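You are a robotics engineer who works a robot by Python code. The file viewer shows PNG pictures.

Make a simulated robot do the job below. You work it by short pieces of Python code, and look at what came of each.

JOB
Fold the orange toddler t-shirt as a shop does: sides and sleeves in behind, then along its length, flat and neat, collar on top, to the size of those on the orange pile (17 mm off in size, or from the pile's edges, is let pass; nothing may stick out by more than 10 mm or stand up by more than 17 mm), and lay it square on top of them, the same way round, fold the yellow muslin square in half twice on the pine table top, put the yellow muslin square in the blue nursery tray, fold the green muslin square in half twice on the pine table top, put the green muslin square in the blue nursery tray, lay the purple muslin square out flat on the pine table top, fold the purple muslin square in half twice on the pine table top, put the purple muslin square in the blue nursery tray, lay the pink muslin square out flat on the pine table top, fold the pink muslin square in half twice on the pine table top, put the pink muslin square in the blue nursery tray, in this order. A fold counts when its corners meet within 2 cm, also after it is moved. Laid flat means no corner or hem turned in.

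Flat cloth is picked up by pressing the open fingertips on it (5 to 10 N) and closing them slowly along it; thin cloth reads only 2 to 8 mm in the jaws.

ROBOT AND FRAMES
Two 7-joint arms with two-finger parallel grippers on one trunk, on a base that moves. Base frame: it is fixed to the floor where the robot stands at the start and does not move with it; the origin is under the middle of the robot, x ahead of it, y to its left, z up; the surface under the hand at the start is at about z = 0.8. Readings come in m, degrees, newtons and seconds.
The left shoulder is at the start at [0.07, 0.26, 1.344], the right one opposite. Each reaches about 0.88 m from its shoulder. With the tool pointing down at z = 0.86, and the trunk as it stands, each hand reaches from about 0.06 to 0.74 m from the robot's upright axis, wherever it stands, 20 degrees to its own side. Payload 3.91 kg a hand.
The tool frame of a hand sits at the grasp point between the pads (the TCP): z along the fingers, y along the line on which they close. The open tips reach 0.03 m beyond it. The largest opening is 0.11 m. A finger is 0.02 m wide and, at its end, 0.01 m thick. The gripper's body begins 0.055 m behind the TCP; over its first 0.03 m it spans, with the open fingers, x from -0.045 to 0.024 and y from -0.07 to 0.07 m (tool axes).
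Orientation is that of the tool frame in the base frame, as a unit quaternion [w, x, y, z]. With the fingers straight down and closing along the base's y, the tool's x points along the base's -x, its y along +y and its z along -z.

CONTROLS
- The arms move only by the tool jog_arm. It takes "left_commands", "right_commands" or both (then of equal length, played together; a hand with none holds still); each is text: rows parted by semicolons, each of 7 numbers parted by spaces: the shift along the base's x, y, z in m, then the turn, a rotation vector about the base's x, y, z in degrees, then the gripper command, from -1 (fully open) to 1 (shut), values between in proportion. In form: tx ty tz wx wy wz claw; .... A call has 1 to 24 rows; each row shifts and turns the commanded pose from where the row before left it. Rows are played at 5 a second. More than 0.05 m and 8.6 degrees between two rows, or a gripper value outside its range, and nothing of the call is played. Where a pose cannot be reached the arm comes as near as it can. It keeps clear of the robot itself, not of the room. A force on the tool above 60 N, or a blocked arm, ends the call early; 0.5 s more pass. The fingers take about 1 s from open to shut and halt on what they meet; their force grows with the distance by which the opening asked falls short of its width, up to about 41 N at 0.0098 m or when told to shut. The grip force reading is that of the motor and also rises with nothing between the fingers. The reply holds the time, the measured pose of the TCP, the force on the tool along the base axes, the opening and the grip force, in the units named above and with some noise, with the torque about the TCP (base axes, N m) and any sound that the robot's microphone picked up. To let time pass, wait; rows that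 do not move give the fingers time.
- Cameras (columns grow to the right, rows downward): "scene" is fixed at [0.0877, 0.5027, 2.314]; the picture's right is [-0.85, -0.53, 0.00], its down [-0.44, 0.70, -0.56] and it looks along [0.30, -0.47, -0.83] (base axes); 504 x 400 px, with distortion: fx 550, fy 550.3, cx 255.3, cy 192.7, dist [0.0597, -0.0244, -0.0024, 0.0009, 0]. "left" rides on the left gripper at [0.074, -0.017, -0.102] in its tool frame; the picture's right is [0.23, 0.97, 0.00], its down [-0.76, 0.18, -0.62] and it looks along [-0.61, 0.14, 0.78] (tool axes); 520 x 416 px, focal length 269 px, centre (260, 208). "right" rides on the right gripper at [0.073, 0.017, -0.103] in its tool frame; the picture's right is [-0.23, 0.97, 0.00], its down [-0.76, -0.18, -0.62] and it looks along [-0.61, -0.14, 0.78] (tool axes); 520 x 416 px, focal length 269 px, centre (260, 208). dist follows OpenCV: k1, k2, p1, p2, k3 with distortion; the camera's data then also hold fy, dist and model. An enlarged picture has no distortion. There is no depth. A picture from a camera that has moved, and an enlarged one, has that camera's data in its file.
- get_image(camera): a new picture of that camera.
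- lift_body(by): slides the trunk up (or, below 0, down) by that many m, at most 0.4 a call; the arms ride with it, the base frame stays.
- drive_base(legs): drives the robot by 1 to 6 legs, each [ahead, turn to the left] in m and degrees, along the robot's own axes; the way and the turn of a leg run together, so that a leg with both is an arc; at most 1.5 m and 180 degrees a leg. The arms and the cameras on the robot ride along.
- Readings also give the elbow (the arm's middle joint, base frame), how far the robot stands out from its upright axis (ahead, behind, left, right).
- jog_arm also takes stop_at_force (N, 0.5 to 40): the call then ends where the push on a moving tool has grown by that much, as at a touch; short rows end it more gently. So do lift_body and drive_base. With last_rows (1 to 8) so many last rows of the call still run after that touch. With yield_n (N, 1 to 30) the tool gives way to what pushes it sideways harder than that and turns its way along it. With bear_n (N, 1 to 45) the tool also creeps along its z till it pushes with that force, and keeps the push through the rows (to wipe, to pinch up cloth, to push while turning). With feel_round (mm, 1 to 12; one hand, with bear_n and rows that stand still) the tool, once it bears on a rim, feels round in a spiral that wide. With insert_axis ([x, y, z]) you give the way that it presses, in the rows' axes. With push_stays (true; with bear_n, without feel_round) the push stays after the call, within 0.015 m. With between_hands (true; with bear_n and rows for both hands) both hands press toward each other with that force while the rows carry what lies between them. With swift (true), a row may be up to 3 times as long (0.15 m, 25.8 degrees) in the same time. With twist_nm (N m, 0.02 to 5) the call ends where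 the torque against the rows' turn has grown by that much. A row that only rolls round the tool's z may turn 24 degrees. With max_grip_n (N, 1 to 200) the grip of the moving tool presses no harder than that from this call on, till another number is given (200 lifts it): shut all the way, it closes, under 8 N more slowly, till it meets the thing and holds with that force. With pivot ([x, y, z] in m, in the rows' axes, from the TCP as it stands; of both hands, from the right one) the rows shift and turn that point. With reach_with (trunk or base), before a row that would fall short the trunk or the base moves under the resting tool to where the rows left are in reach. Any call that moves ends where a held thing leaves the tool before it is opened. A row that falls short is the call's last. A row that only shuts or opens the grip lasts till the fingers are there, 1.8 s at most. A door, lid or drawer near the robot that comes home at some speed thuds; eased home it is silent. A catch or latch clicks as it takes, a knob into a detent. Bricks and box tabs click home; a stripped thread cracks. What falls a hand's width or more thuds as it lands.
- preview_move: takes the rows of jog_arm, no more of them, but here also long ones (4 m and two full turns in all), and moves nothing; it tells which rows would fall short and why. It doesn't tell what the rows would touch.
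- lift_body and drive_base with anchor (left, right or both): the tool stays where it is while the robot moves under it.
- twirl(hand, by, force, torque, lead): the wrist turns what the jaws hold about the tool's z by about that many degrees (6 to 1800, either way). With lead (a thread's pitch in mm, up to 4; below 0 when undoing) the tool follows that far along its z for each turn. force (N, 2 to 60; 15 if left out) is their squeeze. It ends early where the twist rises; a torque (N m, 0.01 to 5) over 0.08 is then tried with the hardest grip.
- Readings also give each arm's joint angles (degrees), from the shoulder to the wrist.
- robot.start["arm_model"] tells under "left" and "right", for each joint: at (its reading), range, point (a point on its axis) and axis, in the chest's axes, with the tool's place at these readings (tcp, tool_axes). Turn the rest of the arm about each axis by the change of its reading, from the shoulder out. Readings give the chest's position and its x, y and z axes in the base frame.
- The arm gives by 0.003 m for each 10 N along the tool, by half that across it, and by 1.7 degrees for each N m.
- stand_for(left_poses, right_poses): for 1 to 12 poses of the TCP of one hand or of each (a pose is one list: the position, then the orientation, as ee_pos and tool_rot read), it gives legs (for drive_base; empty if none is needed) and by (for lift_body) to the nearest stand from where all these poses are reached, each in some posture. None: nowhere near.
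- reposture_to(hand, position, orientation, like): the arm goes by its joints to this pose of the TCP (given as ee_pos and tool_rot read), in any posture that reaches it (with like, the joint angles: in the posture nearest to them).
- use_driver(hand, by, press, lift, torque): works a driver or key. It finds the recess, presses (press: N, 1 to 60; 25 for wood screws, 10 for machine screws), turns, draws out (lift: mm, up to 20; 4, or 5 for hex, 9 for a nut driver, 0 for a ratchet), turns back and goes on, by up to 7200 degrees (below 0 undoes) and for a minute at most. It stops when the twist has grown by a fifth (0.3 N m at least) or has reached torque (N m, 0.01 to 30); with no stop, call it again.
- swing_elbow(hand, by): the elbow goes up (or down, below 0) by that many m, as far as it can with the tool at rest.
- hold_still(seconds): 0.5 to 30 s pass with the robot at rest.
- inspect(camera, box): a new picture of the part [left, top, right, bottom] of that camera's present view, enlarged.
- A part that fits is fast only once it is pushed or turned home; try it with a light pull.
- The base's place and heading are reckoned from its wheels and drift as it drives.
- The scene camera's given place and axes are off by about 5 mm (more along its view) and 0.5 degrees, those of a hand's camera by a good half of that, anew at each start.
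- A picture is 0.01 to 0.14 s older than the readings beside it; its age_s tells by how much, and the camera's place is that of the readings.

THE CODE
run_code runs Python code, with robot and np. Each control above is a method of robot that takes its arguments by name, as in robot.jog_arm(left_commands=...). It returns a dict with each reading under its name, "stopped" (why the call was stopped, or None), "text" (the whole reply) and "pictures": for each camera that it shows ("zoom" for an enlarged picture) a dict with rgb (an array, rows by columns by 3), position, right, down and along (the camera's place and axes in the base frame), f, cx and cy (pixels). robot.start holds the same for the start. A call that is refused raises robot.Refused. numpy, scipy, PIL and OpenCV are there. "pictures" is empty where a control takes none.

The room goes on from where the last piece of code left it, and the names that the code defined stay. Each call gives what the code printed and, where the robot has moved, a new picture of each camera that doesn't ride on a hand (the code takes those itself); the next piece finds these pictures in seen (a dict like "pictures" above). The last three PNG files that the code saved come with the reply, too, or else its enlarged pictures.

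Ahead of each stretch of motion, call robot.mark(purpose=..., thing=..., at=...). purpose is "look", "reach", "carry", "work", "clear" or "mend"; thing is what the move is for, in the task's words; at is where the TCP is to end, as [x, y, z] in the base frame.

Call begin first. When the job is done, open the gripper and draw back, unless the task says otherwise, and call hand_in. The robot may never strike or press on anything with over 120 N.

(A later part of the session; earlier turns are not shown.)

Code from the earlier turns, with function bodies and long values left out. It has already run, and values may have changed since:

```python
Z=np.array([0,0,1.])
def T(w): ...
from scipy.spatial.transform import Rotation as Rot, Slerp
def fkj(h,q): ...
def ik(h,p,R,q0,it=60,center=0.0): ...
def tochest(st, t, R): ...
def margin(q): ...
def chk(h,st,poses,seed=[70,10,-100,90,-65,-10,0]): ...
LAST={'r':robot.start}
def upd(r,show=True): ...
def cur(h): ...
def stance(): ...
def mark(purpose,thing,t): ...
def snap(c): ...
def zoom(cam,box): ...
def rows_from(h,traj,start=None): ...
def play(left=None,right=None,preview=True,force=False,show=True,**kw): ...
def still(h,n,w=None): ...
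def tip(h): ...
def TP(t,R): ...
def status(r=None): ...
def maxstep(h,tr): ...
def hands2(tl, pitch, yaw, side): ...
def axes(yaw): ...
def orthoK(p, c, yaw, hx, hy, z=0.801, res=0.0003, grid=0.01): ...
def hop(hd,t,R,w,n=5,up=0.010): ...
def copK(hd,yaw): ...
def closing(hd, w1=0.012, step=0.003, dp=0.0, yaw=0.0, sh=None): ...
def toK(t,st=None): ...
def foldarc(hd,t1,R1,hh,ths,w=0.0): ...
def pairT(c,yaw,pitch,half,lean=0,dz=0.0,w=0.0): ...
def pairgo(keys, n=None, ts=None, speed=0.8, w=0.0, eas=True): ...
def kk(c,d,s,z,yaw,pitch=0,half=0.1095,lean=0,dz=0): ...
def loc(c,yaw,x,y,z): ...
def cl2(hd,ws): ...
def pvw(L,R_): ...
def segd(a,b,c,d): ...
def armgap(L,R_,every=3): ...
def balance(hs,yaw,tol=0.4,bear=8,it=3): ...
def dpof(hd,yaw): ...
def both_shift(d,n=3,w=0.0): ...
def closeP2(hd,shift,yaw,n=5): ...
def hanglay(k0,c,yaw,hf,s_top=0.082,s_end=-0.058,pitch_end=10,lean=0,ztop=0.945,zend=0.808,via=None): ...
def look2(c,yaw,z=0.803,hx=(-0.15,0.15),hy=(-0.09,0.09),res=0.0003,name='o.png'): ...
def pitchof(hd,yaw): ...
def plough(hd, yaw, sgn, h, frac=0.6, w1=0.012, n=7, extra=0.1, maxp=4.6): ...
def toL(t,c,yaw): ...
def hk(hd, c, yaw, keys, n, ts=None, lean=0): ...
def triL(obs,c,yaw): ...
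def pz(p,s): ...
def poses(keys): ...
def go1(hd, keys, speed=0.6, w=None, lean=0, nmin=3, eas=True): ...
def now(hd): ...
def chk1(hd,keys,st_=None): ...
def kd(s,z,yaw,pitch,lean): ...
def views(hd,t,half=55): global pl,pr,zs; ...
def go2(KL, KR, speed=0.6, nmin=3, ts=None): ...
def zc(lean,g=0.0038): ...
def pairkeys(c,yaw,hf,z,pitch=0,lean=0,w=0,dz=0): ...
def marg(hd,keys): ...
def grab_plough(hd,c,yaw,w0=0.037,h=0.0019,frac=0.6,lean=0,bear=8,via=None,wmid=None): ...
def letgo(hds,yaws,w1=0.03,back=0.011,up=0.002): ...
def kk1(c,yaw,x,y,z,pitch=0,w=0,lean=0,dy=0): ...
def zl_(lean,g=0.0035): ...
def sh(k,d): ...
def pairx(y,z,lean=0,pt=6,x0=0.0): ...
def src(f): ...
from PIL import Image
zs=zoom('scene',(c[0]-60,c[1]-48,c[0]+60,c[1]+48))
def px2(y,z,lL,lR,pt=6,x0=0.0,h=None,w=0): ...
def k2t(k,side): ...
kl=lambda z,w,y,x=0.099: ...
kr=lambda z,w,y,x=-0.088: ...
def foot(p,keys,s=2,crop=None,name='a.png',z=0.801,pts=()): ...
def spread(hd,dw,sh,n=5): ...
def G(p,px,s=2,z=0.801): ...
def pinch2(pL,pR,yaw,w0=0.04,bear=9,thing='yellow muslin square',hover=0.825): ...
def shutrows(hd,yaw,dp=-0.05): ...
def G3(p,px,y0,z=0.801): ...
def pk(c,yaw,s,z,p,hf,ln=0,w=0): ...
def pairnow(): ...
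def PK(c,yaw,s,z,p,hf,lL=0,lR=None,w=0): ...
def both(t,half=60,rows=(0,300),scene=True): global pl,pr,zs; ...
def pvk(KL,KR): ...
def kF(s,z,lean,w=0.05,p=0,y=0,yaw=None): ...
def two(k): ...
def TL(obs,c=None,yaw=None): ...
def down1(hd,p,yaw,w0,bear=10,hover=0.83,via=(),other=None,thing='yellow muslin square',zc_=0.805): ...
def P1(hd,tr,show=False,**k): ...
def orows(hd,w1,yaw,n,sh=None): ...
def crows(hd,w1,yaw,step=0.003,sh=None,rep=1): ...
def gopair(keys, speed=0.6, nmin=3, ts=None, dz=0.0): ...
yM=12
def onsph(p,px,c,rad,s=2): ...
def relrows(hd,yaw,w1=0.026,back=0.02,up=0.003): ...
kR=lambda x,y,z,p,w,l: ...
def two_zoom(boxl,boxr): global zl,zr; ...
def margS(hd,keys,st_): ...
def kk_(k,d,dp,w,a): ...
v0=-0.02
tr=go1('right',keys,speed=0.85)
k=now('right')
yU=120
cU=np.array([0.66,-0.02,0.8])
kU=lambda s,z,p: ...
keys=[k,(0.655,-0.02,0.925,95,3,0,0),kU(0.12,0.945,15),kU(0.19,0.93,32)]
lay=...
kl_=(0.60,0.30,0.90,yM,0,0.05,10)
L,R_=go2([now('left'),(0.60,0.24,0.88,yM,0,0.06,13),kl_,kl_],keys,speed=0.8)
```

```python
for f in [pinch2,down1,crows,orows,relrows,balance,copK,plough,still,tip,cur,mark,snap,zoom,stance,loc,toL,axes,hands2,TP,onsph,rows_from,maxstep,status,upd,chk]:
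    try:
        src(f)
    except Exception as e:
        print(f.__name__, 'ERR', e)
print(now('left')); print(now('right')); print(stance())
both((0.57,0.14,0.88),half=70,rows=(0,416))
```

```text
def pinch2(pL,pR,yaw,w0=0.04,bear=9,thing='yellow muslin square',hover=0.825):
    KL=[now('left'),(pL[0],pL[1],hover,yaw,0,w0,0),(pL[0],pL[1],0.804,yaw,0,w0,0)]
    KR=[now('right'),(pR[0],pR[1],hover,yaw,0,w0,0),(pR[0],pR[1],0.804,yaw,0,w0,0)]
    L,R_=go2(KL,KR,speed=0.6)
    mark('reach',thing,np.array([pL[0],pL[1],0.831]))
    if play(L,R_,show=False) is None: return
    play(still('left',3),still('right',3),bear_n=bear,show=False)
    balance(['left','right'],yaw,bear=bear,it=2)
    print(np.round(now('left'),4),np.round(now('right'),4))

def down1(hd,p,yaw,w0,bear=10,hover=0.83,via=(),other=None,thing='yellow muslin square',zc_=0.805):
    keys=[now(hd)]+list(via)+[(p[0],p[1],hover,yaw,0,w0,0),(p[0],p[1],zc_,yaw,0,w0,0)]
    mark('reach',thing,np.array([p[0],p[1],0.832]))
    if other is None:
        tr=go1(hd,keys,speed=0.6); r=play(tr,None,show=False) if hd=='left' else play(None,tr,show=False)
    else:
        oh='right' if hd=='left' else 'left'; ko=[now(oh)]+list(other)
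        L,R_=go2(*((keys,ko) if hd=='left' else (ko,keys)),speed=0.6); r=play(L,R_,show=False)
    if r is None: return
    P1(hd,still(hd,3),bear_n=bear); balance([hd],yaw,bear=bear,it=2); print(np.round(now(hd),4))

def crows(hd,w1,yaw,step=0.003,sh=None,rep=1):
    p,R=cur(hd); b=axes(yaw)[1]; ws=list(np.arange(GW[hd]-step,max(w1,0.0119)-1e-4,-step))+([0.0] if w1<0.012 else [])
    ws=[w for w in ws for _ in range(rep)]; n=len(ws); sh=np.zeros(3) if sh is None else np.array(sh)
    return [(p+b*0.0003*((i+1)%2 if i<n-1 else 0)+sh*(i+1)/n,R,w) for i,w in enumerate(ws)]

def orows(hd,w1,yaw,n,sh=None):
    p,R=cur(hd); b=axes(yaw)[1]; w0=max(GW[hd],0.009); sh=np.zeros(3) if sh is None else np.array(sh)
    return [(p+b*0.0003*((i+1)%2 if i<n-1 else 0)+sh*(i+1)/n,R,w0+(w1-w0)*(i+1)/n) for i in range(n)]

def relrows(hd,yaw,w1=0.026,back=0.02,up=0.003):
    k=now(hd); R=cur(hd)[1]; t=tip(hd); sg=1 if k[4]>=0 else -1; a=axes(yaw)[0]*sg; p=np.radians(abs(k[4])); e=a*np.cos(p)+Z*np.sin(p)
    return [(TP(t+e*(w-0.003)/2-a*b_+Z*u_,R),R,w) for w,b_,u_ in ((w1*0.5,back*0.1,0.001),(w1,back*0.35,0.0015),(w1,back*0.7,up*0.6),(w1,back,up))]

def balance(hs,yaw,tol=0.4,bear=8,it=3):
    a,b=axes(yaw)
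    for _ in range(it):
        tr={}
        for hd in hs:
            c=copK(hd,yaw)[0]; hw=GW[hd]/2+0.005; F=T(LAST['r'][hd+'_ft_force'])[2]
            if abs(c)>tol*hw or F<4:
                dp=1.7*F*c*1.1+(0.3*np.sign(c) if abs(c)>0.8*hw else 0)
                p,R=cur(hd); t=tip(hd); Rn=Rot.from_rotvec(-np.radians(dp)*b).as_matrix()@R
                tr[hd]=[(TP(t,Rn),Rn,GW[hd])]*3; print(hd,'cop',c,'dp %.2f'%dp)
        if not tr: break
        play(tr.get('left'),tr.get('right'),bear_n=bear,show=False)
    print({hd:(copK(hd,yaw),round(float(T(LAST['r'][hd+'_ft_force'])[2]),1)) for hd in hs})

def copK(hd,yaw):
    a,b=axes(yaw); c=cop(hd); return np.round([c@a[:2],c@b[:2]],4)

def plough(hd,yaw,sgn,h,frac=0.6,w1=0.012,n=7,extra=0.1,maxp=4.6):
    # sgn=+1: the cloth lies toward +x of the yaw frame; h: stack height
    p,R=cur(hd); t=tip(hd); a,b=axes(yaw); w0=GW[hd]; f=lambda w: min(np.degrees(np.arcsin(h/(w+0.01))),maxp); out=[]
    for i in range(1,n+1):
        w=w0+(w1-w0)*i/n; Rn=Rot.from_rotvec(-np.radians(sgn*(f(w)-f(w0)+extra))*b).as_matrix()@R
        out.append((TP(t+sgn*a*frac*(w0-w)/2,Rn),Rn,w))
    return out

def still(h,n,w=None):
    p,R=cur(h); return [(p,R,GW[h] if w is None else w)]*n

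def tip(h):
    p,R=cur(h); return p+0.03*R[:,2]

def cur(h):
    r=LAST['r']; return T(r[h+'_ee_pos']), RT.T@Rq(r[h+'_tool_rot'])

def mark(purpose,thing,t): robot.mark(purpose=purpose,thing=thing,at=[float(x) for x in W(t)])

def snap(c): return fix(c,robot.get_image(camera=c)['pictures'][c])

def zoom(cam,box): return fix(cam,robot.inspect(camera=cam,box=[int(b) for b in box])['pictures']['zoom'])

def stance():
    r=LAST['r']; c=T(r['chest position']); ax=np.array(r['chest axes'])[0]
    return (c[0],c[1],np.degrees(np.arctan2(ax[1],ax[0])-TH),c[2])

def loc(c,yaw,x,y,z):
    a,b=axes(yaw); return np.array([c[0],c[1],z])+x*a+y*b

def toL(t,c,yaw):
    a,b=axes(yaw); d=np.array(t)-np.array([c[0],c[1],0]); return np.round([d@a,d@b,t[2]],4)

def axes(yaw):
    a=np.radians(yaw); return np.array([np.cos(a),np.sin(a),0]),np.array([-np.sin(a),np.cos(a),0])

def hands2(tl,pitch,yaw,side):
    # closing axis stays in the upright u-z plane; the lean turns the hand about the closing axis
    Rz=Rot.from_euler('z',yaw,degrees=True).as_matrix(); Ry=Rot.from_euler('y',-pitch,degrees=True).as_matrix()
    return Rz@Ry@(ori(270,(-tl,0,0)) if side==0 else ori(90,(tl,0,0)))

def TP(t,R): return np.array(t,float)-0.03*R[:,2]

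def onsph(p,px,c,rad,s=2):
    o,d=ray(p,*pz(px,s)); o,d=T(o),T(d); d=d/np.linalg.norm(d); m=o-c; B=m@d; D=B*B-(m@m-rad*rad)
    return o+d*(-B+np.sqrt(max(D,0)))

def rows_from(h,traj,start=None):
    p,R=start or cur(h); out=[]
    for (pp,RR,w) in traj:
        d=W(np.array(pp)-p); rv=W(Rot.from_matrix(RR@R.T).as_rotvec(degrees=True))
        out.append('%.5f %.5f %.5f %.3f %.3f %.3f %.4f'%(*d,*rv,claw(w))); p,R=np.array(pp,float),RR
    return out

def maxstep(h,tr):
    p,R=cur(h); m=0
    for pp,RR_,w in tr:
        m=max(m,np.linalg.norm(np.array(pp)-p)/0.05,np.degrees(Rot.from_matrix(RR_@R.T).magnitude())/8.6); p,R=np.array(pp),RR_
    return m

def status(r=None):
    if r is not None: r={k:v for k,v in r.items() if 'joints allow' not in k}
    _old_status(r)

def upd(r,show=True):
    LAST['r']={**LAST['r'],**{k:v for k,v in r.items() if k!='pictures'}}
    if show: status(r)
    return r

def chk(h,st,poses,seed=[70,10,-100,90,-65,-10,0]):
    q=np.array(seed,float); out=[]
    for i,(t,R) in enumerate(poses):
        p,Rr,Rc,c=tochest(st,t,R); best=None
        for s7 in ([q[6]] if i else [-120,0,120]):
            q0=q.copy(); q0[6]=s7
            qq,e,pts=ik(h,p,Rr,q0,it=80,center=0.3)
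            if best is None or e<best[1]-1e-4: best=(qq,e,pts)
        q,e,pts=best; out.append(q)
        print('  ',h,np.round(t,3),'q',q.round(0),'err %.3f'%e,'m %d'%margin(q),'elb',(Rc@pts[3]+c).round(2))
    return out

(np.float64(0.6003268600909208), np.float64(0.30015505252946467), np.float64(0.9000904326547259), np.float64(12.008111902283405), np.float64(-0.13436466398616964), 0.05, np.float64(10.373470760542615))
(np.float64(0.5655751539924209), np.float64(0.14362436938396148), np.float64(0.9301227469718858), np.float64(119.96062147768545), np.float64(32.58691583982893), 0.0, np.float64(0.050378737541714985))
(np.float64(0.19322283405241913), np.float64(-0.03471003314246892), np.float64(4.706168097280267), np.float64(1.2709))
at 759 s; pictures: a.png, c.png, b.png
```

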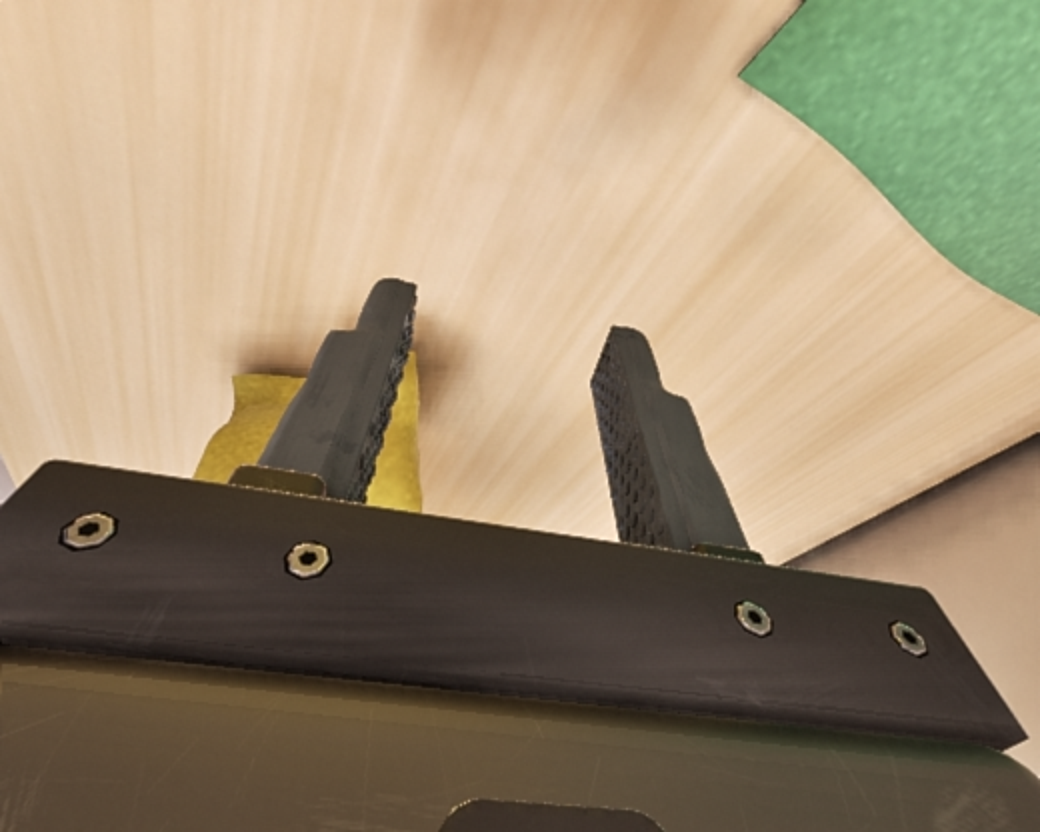

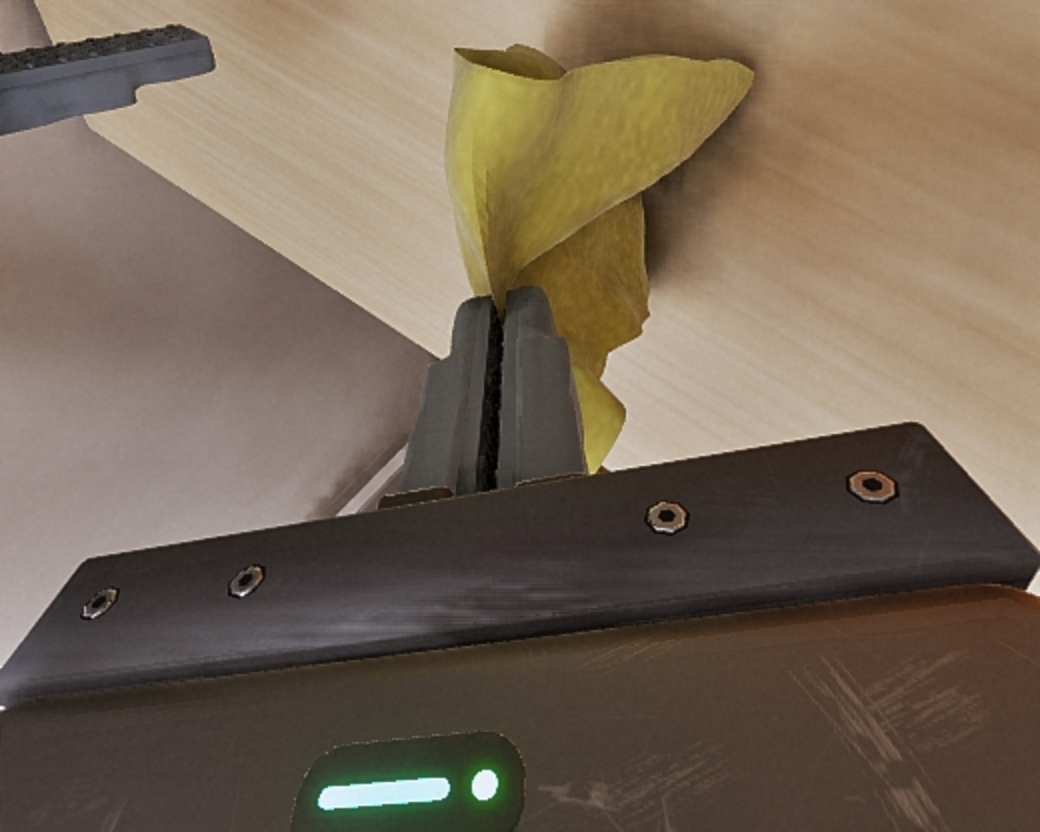

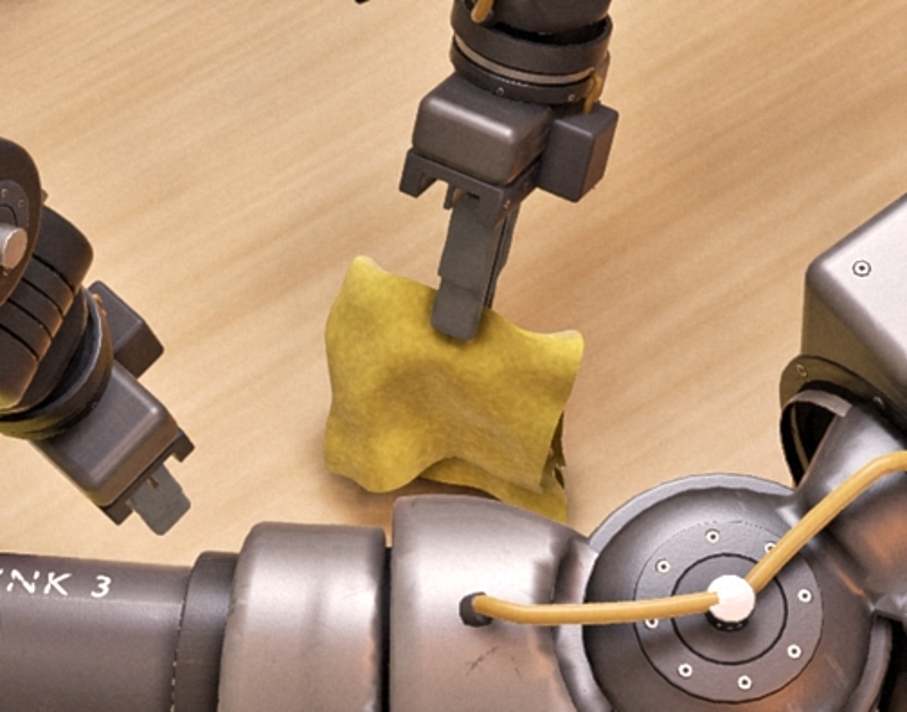

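```python
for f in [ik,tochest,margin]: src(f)
print({k:v for k,v in LAST['r'].items() if 'out' in k or 'elbow' in k or 'joint' in k})
am=robot.start['arm_model']['left']
print(am if not isinstance(am,dict) else {k:(v if k!='joints' else [(j['range'],np.round(j['point'],3)) for j in v]) for k,v in am.items()})
sc=snap('scene'); Image.fromarray(sc['rgb']).resize((1260,1000),Image.BICUBIC).save('a.png')
```

```text
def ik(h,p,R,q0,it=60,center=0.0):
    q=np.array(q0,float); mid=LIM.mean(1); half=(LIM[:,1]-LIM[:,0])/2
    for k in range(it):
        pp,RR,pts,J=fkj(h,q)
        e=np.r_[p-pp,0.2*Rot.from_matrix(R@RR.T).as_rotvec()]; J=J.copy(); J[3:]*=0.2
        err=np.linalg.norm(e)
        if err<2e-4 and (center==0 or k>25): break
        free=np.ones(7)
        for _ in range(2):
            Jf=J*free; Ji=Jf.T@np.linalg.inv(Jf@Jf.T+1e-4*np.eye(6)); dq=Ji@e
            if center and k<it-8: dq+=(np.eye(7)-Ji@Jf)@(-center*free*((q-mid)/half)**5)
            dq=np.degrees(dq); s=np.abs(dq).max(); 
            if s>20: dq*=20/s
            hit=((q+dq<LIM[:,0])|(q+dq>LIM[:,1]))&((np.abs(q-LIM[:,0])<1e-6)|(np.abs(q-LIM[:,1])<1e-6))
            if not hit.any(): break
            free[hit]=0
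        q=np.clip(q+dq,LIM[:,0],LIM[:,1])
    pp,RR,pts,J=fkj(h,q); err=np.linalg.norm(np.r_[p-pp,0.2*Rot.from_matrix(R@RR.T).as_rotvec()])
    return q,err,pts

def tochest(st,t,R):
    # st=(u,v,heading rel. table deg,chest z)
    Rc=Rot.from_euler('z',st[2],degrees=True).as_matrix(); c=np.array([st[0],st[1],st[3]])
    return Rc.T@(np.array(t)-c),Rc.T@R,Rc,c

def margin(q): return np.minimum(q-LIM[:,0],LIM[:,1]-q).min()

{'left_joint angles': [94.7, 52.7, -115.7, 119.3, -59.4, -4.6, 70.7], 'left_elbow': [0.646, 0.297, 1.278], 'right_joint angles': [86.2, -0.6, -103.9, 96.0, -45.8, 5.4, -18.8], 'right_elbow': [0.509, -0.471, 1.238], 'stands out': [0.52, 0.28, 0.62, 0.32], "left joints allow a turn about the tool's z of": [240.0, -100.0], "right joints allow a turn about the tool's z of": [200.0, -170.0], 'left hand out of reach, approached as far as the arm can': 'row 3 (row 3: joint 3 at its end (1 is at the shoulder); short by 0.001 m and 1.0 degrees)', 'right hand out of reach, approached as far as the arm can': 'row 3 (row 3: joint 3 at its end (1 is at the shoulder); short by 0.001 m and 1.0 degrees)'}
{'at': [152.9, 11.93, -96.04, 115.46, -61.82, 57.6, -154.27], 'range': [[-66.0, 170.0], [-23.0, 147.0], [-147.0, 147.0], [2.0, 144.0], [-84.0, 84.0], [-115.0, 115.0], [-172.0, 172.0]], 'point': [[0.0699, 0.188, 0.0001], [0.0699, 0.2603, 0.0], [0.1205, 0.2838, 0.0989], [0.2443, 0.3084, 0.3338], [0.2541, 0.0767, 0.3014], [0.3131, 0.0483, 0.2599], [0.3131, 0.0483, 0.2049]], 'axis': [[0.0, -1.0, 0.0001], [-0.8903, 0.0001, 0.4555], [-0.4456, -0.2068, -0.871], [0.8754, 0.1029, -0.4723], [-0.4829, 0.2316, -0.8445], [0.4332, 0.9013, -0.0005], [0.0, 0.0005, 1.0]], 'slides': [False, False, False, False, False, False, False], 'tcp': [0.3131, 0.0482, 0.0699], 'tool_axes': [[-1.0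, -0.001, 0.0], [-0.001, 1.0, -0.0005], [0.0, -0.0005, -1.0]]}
at 759 s; pictures: a.png
```

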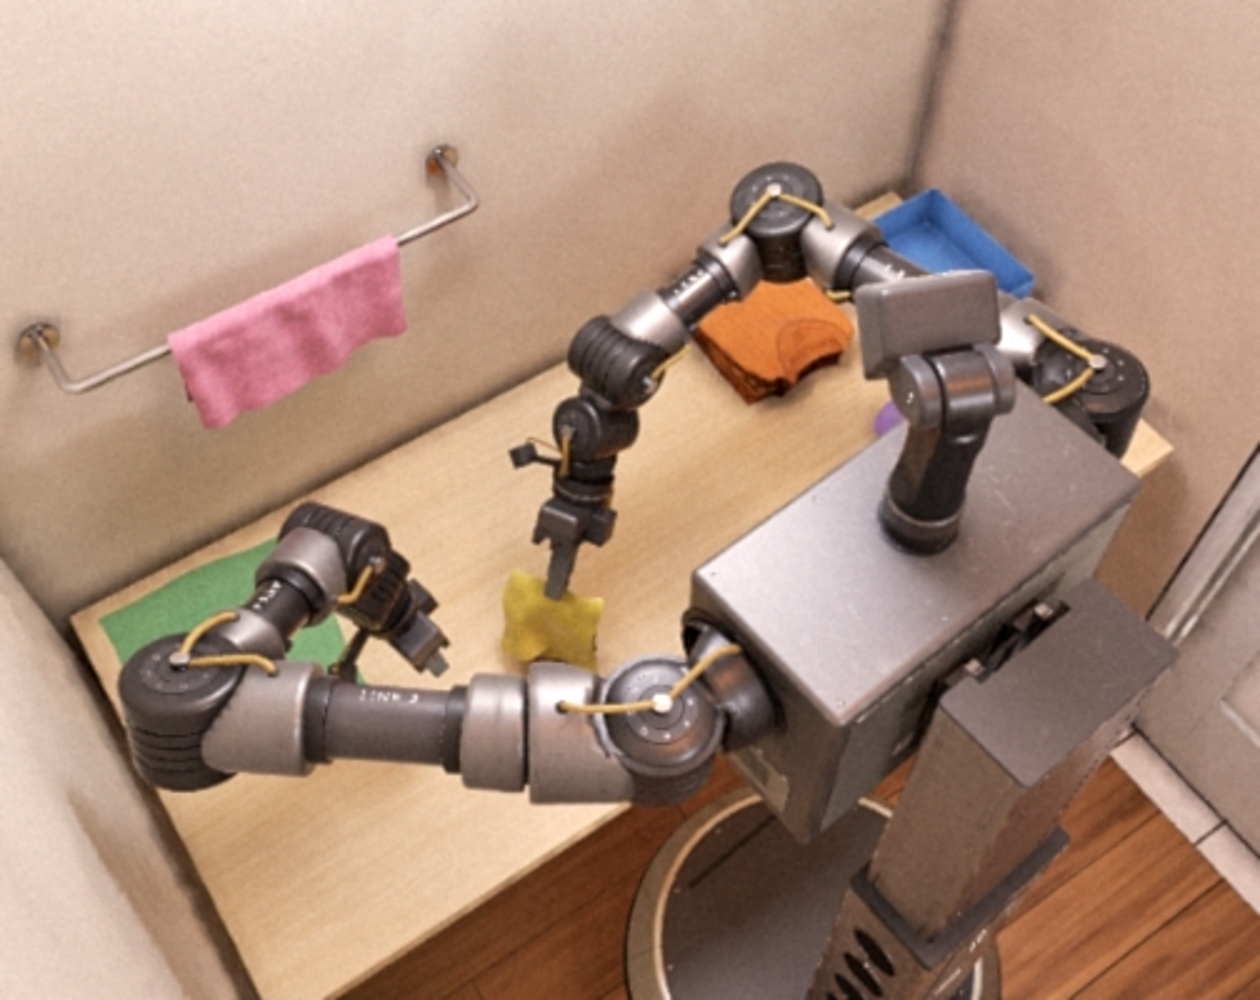

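```python
def RK(hd,yaw,pitch,roll=0,lean=0):
    return hands2(lean,pitch,yaw,0 if hd=='left' else 1)@Rot.from_euler('z',roll,degrees=True).as_matrix()
def seq(hd,st,poses,seed=None,it=50):
    q=np.array(LAST['r'][hd+'_joint angles'] if seed is None else seed,float); out=[]
    for i,(t,R) in enumerate(poses):
        p,Rr,Rc,c=tochest(st,TP(t,R),R); best=None
        for s7 in ([q[6]] if i else [-120,0,120]):
            q0=q.copy(); q0[6]=s7; qq,e,pts=ik(hd,p,Rr,q0,it=it,center=0.3)
            if best is None or e<best[1]-1e-4: best=(qq,e,pts)
        q,e,pts=best; out.append((q,e,Rc@pts[3]+c))
    return out
def summ(o): return ' '.join('%3d'%(margin(q) if e<0.002 else -9) for q,e,_ in o)+' | q7 '+' '.join('%d'%q[6] for q,e,_ in o)
import time; t0=time.time()
for st in [(0.0,-0.05,4.7,1.27),(0.05,-0.05,4.7,1.27),(0.05,-0.05,-15,1.27),(0.0,-0.05,-15,1.27)]:
  for vc in (-0.15,-0.05,0.05):
    print(st,vc)
    for r0 in (0,180):
        Lp=[((0.315,vc+.108,0.885),RK('left',0,-10,r0)),((0.45,vc+.108,0.81),RK('left',0,-45,r0))]+[((0.45,vc+.108*np.cos(a),0.81+0.1*np.sin(a)),RK('left',0,-45-8*np.sin(a),r0-np.degrees(a))) for a in np.radians([45,90,135,180])]
        print('   L keep r0',r0,summ(seq('left',st,Lp)))
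    Rp=[((0.315,vc-.108,0.885),RK('right',0,-10)),((0.45,vc-.108,0.81),RK('right',0,-35)),((0.38,vc-.05,0.87),RK('right',0,30,-60))]+[((0.355,vc+.11*np.cos(a),0.8+0.1*np.sin(a)),RK('right',0,75,-180+np.degrees(a))) for a in np.radians([0,45,90,135,180])]+[((0.355,vc-.10,0.795),RK('right',45,80))]
    print('   R          ',summ(seq('right',st,Rp)))
print(time.time()-t0)
```

```text
(0.0, -0.05, 4.7, 1.27) -0.15
   L keep r0 0  15  -9  -9  -9  -9  -9 | q7 111 66 128 172 172 172
   L keep r0 180  15  -9  -9  -9  -9  -9 | q7 -68 -113 -51 34 90 119
   R             5  12  -9  -9  -9  -9  -9  -9  -9 | q7 104 53 111 -29 27 84 135 172 172
(0.0, -0.05, 4.7, 1.27) -0.05
   L keep r0 0  18  -9  -9  -9  -9  -9 | q7 107 71 110 163 172 172
   L keep r0 180  18  -9  -9  -9  -9  -9 | q7 -72 -110 -58 -16 60 103
   R            12  13   0  -9  -9  -9  -9  -9  -9 | q7 116 61 105 -126 -86 -39 20 76 103
(0.0, -0.05, 4.7, 1.27) 0.05
   L keep r0 0  14  -9  -9  -9  -9  -9 | q7 97 52 98 155 172 172
   L keep r0 180  14  -9  -9  -9  -9  -9 | q7 -82 -127 -81 -15 43 73
   R            18  13  -9  -9  -9  -9  -9  -9  -9 | q7 120 64 88 -110 -94 -53 0 52 109
(0.05, -0.05, 4.7, 1.27) -0.15
   L keep r0 0  13  -9  -9  -9  -9  -9 | q7 121 72 135 172 172 172
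   L keep r0 180  12  -9  -9  -9  -9  -9 | q7 -58 -107 -44 36 92 121
   R            -9  13  -9  -9  -9  -9  -9  -9  -9 | q7 108 63 119 -29 28 86 138 172 172
(0.05, -0.05, 4.7, 1.27) -0.05
   L keep r0 0  12   2   0  -9  -9  -9 | q7 118 57 102 169 172 172
   L keep r0 180  12   1   0  -9  -9  -9 | q7 -61 -118 -77 -10 65 107
   R             4  15  -9  -9  -9  -9  -9  -9  -9 | q7 128 71 109 -123 -85 -38 11 71 112
(0.05, -0.05, 4.7, 1.27) 0.05
   L keep r0 0   5   6   0  -9  -9  -9 | q7 107 45 95 143 172 172
   L keep r0 180   4   3   0  -9  -9  -9 | q7 -72 -130 -83 -36 27 79
   R            17  16  -9  -9  -9  -9  -9  -9  -9 | q7 131 75 92 -125 -99 -56 -9 62 99
(0.05, -0.05, -15, 1.27) -0.15
   L keep r0 0   8  17  15   7  -9  -9 | q7 141 74 121 158 172 170
   L keep r0 180   8  19  19  17   4  -9 | q7 -38 -104 -55 -5 58 104
   R            14  10   0  -9  -9  -9  -9  -9  -9 | q7 98 45 91 -121 -83 -31 28 89 106
(0.05, -0.05, -15, 1.27) -0.05
   L keep r0 0  -9  15  14   7  -9  -9 | q7 129 69 118 162 172 172
   L keep r0 180  -9  17  16  18  20  12 | q7 -50 -109 -60 -10 35 78
   R            18   0  -9  -9  -9  -9  -9  -9  -9 | q7 108 56 77 -111 -85 -39 14 74 108
(0.05, -0.05, -15, 1.27) 0.05
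   L keep r0 0  -9  12  11   8  -9  -9 | q7 105 60 109 160 172 172
   L keep r0 180  -9  14  12  15  17  17 | q7 -74 -119 -69 -16 32 74
   R             5  -9  -9  -9  -9  -9  -9  -9  -9 | q7 111 52 58 -100 -80 -43 1 61 109
(0.0, -0.05, -15, 1.27) -0.15
   L keep r0 0  15  15   9   0  -9  -9 | q7 129 64 113 167 172 154
   L keep r0 180  15  13   8   1  -9  -9 | q7 -50 -112 -62 5 67 95
   R            17  -9   9   0  -9  -9  -9  -9  -9 | q7 89 50 64 -115 -85 -31 30 93 111
(0.0, -0.05, -15, 1.27) -0.05
   L keep r0 0   3  13  12   8  -9  -9 | q7 124 59 106 149 172 172
   L keep r0 180   3  16  14   9   3  -9 | q7 -54 -118 -71 -18 39 83
   R            18  -9   0  -9  -9  -9  -9  -9  -9 | q7 98 60 68 -100 -82 -41 9 76 112
(0.0, -0.05, -15, 1.27) 0.05
   L keep r0 0  -9  10   9   6  -9  -9 | q7 104 50 98 146 172 172
   L keep r0 180  -9  13  10  11  12  13 | q7 -75 -127 -81 -28 22 66
   R             6  -9  -9  -9  -9  -9  -9   0  -9 | q7 101 61 50 -152 -74 -40 0 61 114
6.834808349609375
at 759 s; pictures: none, as the robot has not moved
```

```python
def mg(hd,st,poses,seed=None):
    o=seq(hd,st,poses,seed,it=35); return min(margin(q) if e<0.002 else -9-100*e for q,e,_ in o)
t0=time.time()
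print('right: clamp at A, apex, B ; rows = stance, cols = pitch 45/60/80 for vc -0.2,-0.1,0')
for hdg in (5,-20,-45):
  for u0 in (0.05,-0.05,-0.15):
    for zc in (1.27,1.12):
        st=(u0,-0.05,hdg,zc); s=''
        for vc in (-0.2,-0.1,0.0):
            for p_ in (45,60,80):
                Rp=[((0.355,vc+.11*np.cos(a),0.8+0.1*np.sin(a)),RK('right',0,p_,-180+np.degrees(a))) for a in np.radians([0,90,180])]
                s+='%4d'%mg('right',st,Rp)
            s+=' |'
        print(st,s)
print(time.time()-t0)
```

```text
right: clamp at A, apex, B ; rows = stance, cols = pitch 45/60/80 for vc -0.2,-0.1,0
(0.05, -0.05, 5, 1.27)  -26 -42 -25 | -41 -33 -22 | -13 -16 -19 |
(0.05, -0.05, 5, 1.12)  -27 -31 -29 | -26 -23 -26 | -34 -45 -26 |
(-0.05, -0.05, 5, 1.27)  -26 -31 -26 | -37 -25 -22 | -29 -11 -17 |
(-0.05, -0.05, 5, 1.12)  -19 -21 -17 | -25 -63 -24 | -60 -65 -21 |
(-0.15, -0.05, 5, 1.27)    0   1 -21 |   0   9 -10 |   9 -24  -9 |
(-0.15, -0.05, 5, 1.12)    0 -13 -43 |   0 -36 -36 | -23 -31 -12 |
(0.05, -0.05, -20, 1.27)  -20 -38 -25 | -33 -10 -21 | -10 -36 -18 |
(0.05, -0.05, -20, 1.12)  -25 -15 -18 | -24 -13 -28 | -14 -14 -26 |
(-0.05, -0.05, -20, 1.27)  -26   0 -10 |   5   0 -19 | -31 -34 -31 |
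(-0.05, -0.05, -20, 1.12)  -20 -34 -36 | -35  -9 -29 | -22 -12 -32 |
(-0.15, -0.05, -20, 1.27)   14   7 -16 |   1   0 -40 | -12 -31 -33 |
(-0.15, -0.05, -20, 1.12)    3 -20   6 | -17 -28 -25 | -20 -30 -17 |
(0.05, -0.05, -45, 1.27)    5 -24 -19 | -20 -25 -19 | -20 -27 -18 |
(0.05, -0.05, -45, 1.12)  -24   0 -36 | -31 -10 -26 | -18 -23 -25 |
(-0.05, -0.05, -45, 1.27)    0 -22 -35 | -21 -21 -32 | -19 -28 -23 |
(-0.05, -0.05, -45, 1.12)  -16 -25 -18 | -19 -28 -38 | -19 -28 -34 |
(-0.15, -0.05, -45, 1.27)  -22 -26 -15 | -16 -27 -22 | -23 -34 -27 |
(-0.15, -0.05, -45, 1.12)  -21   0 -29 | -25 -28 -29 | -29 -22 -37 |
8.753413915634155
at 759 s; pictures: none, as the robot has not moved
```

```python
SEEDS=[[86,0,-104,96,-46,5,0],[-10,15,0,100,0,0,0],[10,40,-30,110,0,0,0],[30,60,-60,120,30,0,0],[-30,20,-20,120,0,20,0],[50,30,-80,120,40,40,0],[20,20,-50,120,50,-30,0]]
def best1(hd,st,t,R):
    p,Rr,Rc,c=tochest(st,TP(t,R),R); res=[]
    for s in SEEDS:
        pp,RR,_,_=fkj(hd,np.array(s,float)); q0=np.array(s,float)
        qq,e,pts=ik(hd,p,Rr,q0,it=45,center=0.3)
        if e<0.002: res.append((margin(qq),qq,Rc@pts[3]+c))
    return max(res,key=lambda x:x[0]) if res else None
t0=time.time()
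for st in [(0.0,-0.05,5,1.27),(-0.08,-0.05,5,1.27),(0.0,-0.05,-20,1.27),(0.0,-0.05,5,1.15)]:
    print(st)
    for v_ in (0.1,-0.05,-0.2):
        for p_,yw in ((45,0),(60,0),(80,0),(80,40)):
            b_=best1('right',st,(0.355,v_,0.8),RK('right',yw,p_,-90))
            print('   ',v_,p_,yw,None if b_ is None else (int(b_[0]),b_[1].round(0),b_[2].round(2)))
print(time.time()-t0)
```

```text
(0.0, -0.05, 5, 1.27)
    0.1 45 0 (7, array([  39.,  -10., -102.,   93.,  -10., -107.,  -64.]), array([ 0.31, -0.19,  0.98]))
    0.1 60 0 (2, array([  44.,  -16., -118.,   86.,  -14., -112.,  -48.]), array([ 0.32, -0.15,  1.  ]))
    0.1 80 0 None
    0.1 80 40 (12, array([-24., -11., -32.,  94.,  -4.,  -1., 157.]), array([-0.04, -0.23,  0.92]))
    -0.05 45 0 (3, array([  34.,   12.,  -96.,  116.,  -32., -112.,  -50.]), array([ 0.31, -0.33,  0.96]))
    -0.05 60 0 None
    -0.05 80 0 (8, array([-33., -14., -36.,  96.,  34.,  18., 163.]), array([-0.09, -0.21,  0.95]))
    -0.05 80 40 (7, array([   9.,   29.,  -95.,  106.,   56.,   -8., -164.]), array([ 0.16, -0.46,  0.93]))
    -0.2 45 0 (7, array([  27.,   34.,  -85.,  131.,  -58., -107.,  -33.]), array([ 0.26, -0.47,  0.98]))
    -0.2 60 0 None
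    -0.2 80 0 (1, array([-41.,  -7., -14., 110.,  14.,  11., 170.]), array([-0.13, -0.27,  0.97]))
    -0.2 80 40 (18, array([   3.,   50.,  -88.,  109.,   52.,    5., -153.]), array([ 0.13, -0.57,  1.  ]))
(-0.08, -0.05, 5, 1.27)
    0.1 45 0 (15, array([ 43.,  -7., -96.,  87.,  -8., -98., -72.]), array([ 0.25, -0.2 ,  0.99]))
    0.1 60 0 (10, array([  50.,  -13., -116.,   82.,   -7., -102.,  -55.]), array([ 0.27, -0.17,  1.03]))
    0.1 80 0 (0, array([  46.,  -23., -124.,   64.,  -42., -110.,  -15.]), array([ 0.23, -0.11,  1.02]))
    0.1 80 40 (20, array([  25.,    7., -103.,   84.,   57.,  -22., -151.]), array([ 0.17, -0.31,  0.92]))
    -0.05 45 0 (15, array([  49.,   14., -108.,  111.,    2., -100.,  -72.]), array([ 0.29, -0.34,  1.02]))
    -0.05 60 0 None
    -0.05 80 0 (6, array([-23., -17., -30.,  93.,  31.,  11., 163.]), array([-0.11, -0.19,  0.93]))
    -0.05 80 40 (20, array([  22.,   29.,  -99.,  100.,   54.,  -13., -152.]), array([ 0.15, -0.45,  0.95]))
    -0.2 45 0 (20, array([ 47.,  35., -98., 124., -45., -94., -35.]), array([ 0.26, -0.47,  1.04]))
    -0.2 60 0 None
    -0.2 80 0 (3, array([-30., -11.,  -8., 107.,   9.,   4., 169.]), array([-0.15, -0.24,  0.93]))
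    -0.2 80 40 (28, array([  15.,   49.,  -90.,  104.,   47.,    1., -144.]), array([ 0.1 , -0.56,  1.01]))
(0.0, -0.05, -20, 1.27)
    0.1 45 0 None
    0.1 60 0 None
    0.1 80 0 None
    0.1 80 40 (19, array([  23.,   -4., -113.,   80.,   45.,  -17., -153.]), array([ 0.12, -0.31,  0.92]))
    -0.05 45 0 (18, array([  43.,   -4., -107.,  105.,  -29.,  -96.,  -60.]), array([ 0.23, -0.35,  0.99]))
    -0.05 60 0 (9, array([  47.,  -13., -119.,   98.,  -52., -105.,  -23.]), array([ 0.25, -0.3 ,  1.01]))
    -0.05 80 0 (8, array([-29., -15., -43.,  89.,  18.,  13., 156.]), array([-0.13, -0.16,  0.94]))
    -0.05 80 40 (20, array([  28.,   17., -110.,   97.,   42.,  -11., -152.]), array([ 0.1 , -0.45,  0.94]))
    -0.2 45 0 (25, array([  52.,   14., -107.,  119.,  -53.,  -89.,  -34.]), array([ 0.23, -0.47,  1.03]))
    -0.2 60 0 (11, array([-24.,  -2., -37., 115.,  23., -31., 160.]), array([-0.14, -0.24,  0.92]))
    -0.2 80 0 (8, array([-30.,  -7., -22., 104.,  -0.,   2., 163.]), array([-0.16, -0.21,  0.93]))
    -0.2 80 40 (26, array([  29.,   37., -102.,  101.,   32.,    2., -146.]), array([ 0.05, -0.56,  0.99]))
(0.0, -0.05, 5, 1.15)
    0.1 45 0 None
    0.1 60 0 None
    0.1 80 0 (0, array([ -9., -23., -79.,  86.,  84.,   1., 162.]), array([ 0.03, -0.13,  0.82]))
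    0.1 80 40 (12, array([-16.,  -2., -56., 116.,  24., -22., 159.]), array([ 0.  , -0.27,  0.78]))
    -0.05 45 0 None
    -0.05 60 0 None
    -0.05 80 0 (14, array([-28.,  -8., -58., 118.,  56.,   3., 150.]), array([-0.07, -0.24,  0.81]))
    -0.05 80 40 None
    -0.2 45 0 None
    -0.2 60 0 None
    -0.2 80 0 (9, array([-31.,  14., -51., 134.,  56.,  -5., 159.]), array([-0.08, -0.39,  0.82]))
    -0.2 80 40 (8, array([ -29.,   48.,  -35.,  135.,   17.,   -7., -164.]), array([ 0.01, -0.58,  0.9 ]))
4.7414140701293945
at 759 s; pictures: none, as the robot has not moved
```

```python
SH=[22,29,-99,100,54,-13,-60]
def seq2(hd,st,poses,seed,it=35):
    q=np.array(seed,float); out=[]
    for i,(t,R) in enumerate(poses):
        p,Rr,Rc,c=tochest(st,TP(t,R),R); q,e,pts=ik(hd,p,Rr,q,it=it+(25 if i==0 else 0),center=0.3); out.append((q,e,Rc@pts[3]+c))
    return out
def mn(o): return min(margin(q) if e<0.002 else -9-100*e for q,e,_ in o)
t0=time.time(); A5=np.radians([0,45,90,135,180])
print('per vc: right turn(p80) , Kclamp, left keep, left pinch, right F1 p-15')
for hdg in (-15,-30,-45):
  for u0 in (0.05,-0.03,-0.11):
        st=(u0,0.0,hdg,1.27); s=''
        for vc in (-0.25,-0.15,-0.05):
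            Rp=[((0.355,vc+.11*np.cos(a),0.8+0.1*np.sin(a)),RK('right',0,80,np.degrees(a))) for a in A5]
            Kc=[((0.355,vc-.10,0.795),RK('right',40,80))]
            Lk=[((0.45,vc+.108*np.cos(a),0.81+0.1*np.sin(a)),RK('left',0,-45-8*np.sin(a),180-np.degrees(a))) for a in A5]
            Lp=[((0.445,vc+.108*np.cos(a),0.81+0.1*np.sin(a)),RK('left',-90,-35*a/np.pi)) for a in A5]
            F1=[((0.32,vc-.108,0.885),RK('right',0,-5)),((0.45,vc-.108,0.81),RK('right',0,-15))]
            s+='%4d%4d%4d%4d%4d |'%(mn(seq2('right',st,Rp,SH)),mn(seq2('right',st,Kc,SH)),mn(seq2('left',st,Lk,[95,40,-110,100,-50,0,-100])),mn(seq2('left',st,Lp,[95,40,-110,100,-50,0,0])),mn(seq2('right',st,F1,[86,0,-104,96,-46,5,90])))
        print(st,s)
print(time.time()-t0)
```

```text
per vc: right turn(p80) , Kclamp, left keep, left pinch, right F1 p-15
(0.05, 0.0, -15, 1.27)   12  48 -18 -27  12 |  16  40 -12 -20  10 |  12  36   3 -15  14 |
(-0.03, 0.0, -15, 1.27)   18  55 -24 -25  11 |  22  47 -15 -17  12 |   8  43 -12 -16  12 |
(-0.11, 0.0, -15, 1.27)   27  65 -26 -26 -11 |  19  57 -22 -19 -11 |   4  53 -18 -18 -10 |
(0.05, 0.0, -30, 1.27)   17  54 -14 -20  11 |  20  46  10 -14  11 |  13  42  18  -9   1 |
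(-0.03, 0.0, -30, 1.27)   25  62 -17 -21 -11 |  20  55 -12 -15 -10 |   6  50   8 -10 -14 |
(-0.11, 0.0, -30, 1.27)   26  53 -21 -22 -17 |  14  48 -16 -17 -14 |  -9  41 -13 -12 -22 |
(0.05, 0.0, -45, 1.27)   23  56  13 -14 -14 |  25  53  21   0 -11 |  14  46  17  -9 -14 |
(-0.03, 0.0, -45, 1.27)   27  45 -11 -18 -15 |  17  42  17 -10 -18 |   5  37  13   5 -20 |
(-0.11, 0.0, -45, 1.27)   18  30 -15 -23 -21 |   7  30 -10 -13 -30 | -13  25   6   0 -28 |
10.566533327102661
at 759 s; pictures: none, as the robot has not moved
```

```python
mark('mend','yellow muslin square',np.array(lay[-1][:3])+Z*0.027)
tr=go1('right',[now('right')]+lay,speed=0.4)
r=P1('right',tr,show=True)
both((0.62,0.04,0.81),half=60,rows=(0,300))
```

```text
t=761.9 stance [ 0.193 -0.035  4.706  1.27 ]
  l p [0.599 0.306 0.929] z [ 0.04 -0.18 -0.98] x [-0.21  0.96 -0.18] w 0.0505 g 0.0 F [ 0.8 -0.4 -0.2] q [  95   53 -116  119  -60   -4   71] elb [0.47 0.53 1.28]
  r p [ 0.66 -0.02  0.84] z [-0.21  0.38 -0.9 ] x [0.87 0.5  0.01] w 0.0021 g 40.3 F [-0.3  0.2 -0.1] q [  81   13 -116   88  -42    8  -40] elb [ 0.66 -0.32  1.2 ]
at 762 s; pictures: scene, a.png, c.png, b.png
```

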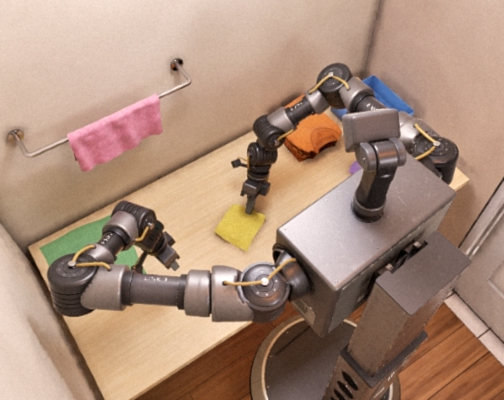

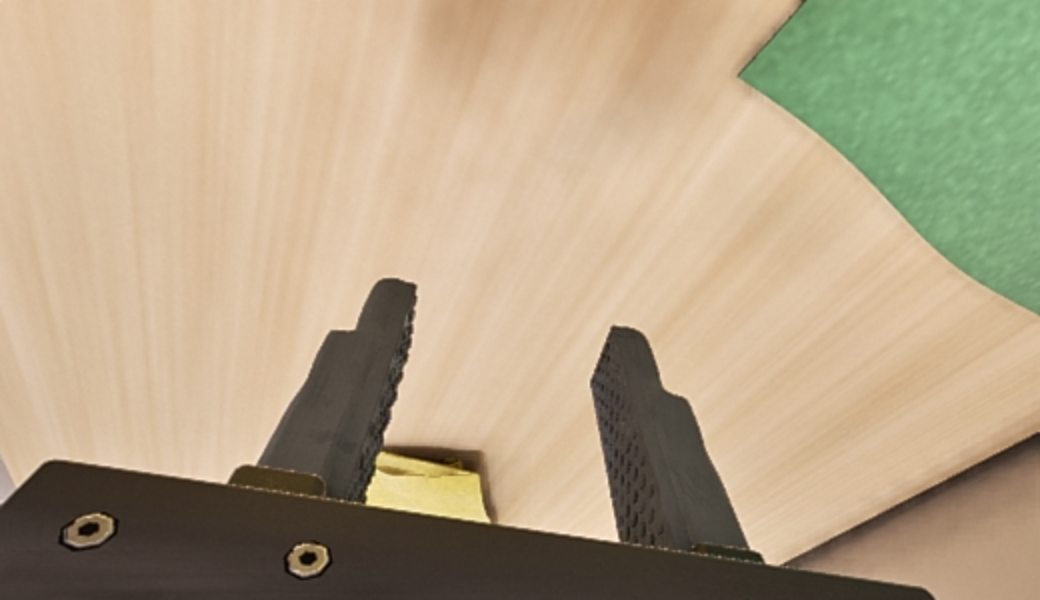

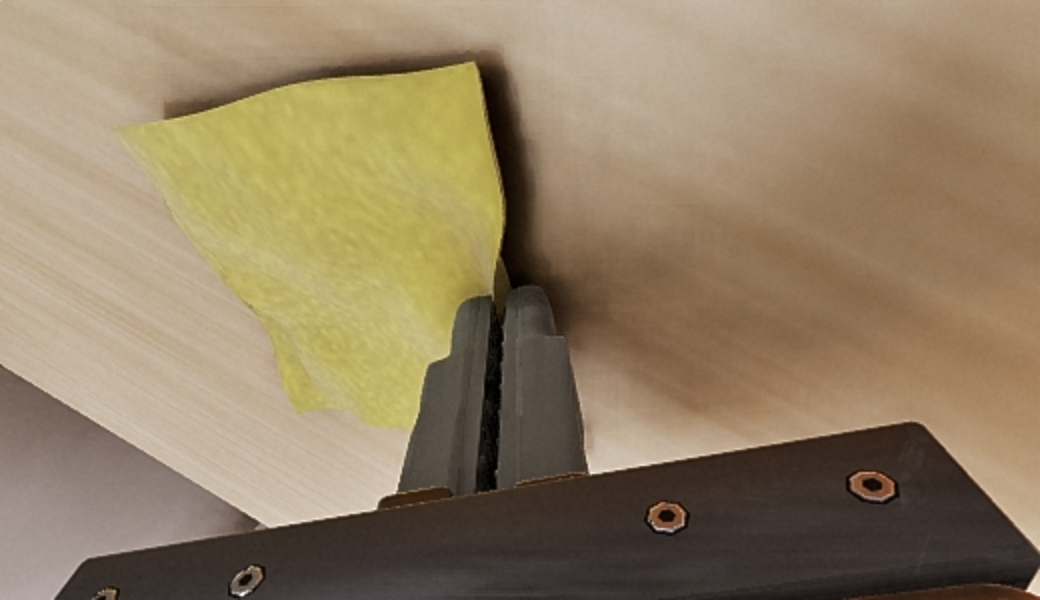

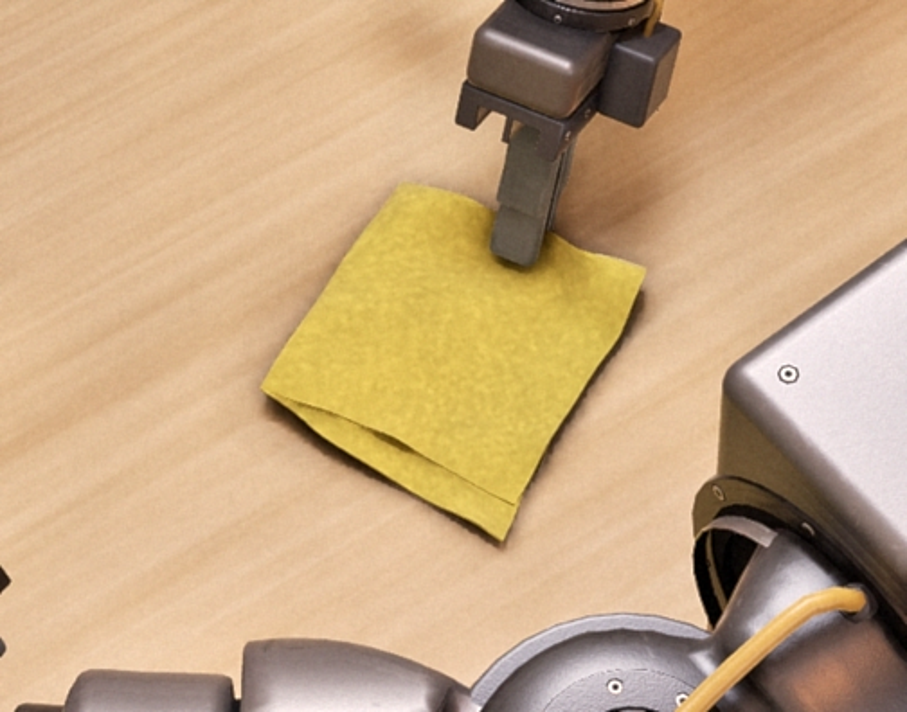

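```python
for nm,px in dict(K4=(517,503),K3=(503,543),D=(261,387),C=(402,183),S=(646,268)).items():
    print(nm,toL(G(zs,px,1.8,0.812),cU,yU))
z1=zoom('left',(165,205,265,275)); Image.fromarray(z1['rgb']).resize((1040,int(z1['rgb'].shape[0]*1040/z1['rgb'].shape[1])),Image.BICUBIC).save('a.png')
z2=zoom('right',(40,10,280,220)); Image.fromarray(z2['rgb']).resize((1040,int(z2['rgb'].shape[0]*1040/z2['rgb'].shape[1])),Image.BICUBIC).save('c.png')
```

```text
K4 [0.124 0.058 0.812]
K3 [0.143 0.061 0.812]
D [ 0.122 -0.064  0.812]
C [ 0.004 -0.057  0.812]
S [-0.003  0.058  0.812]
at 762 s; pictures: a.png, c.png
```

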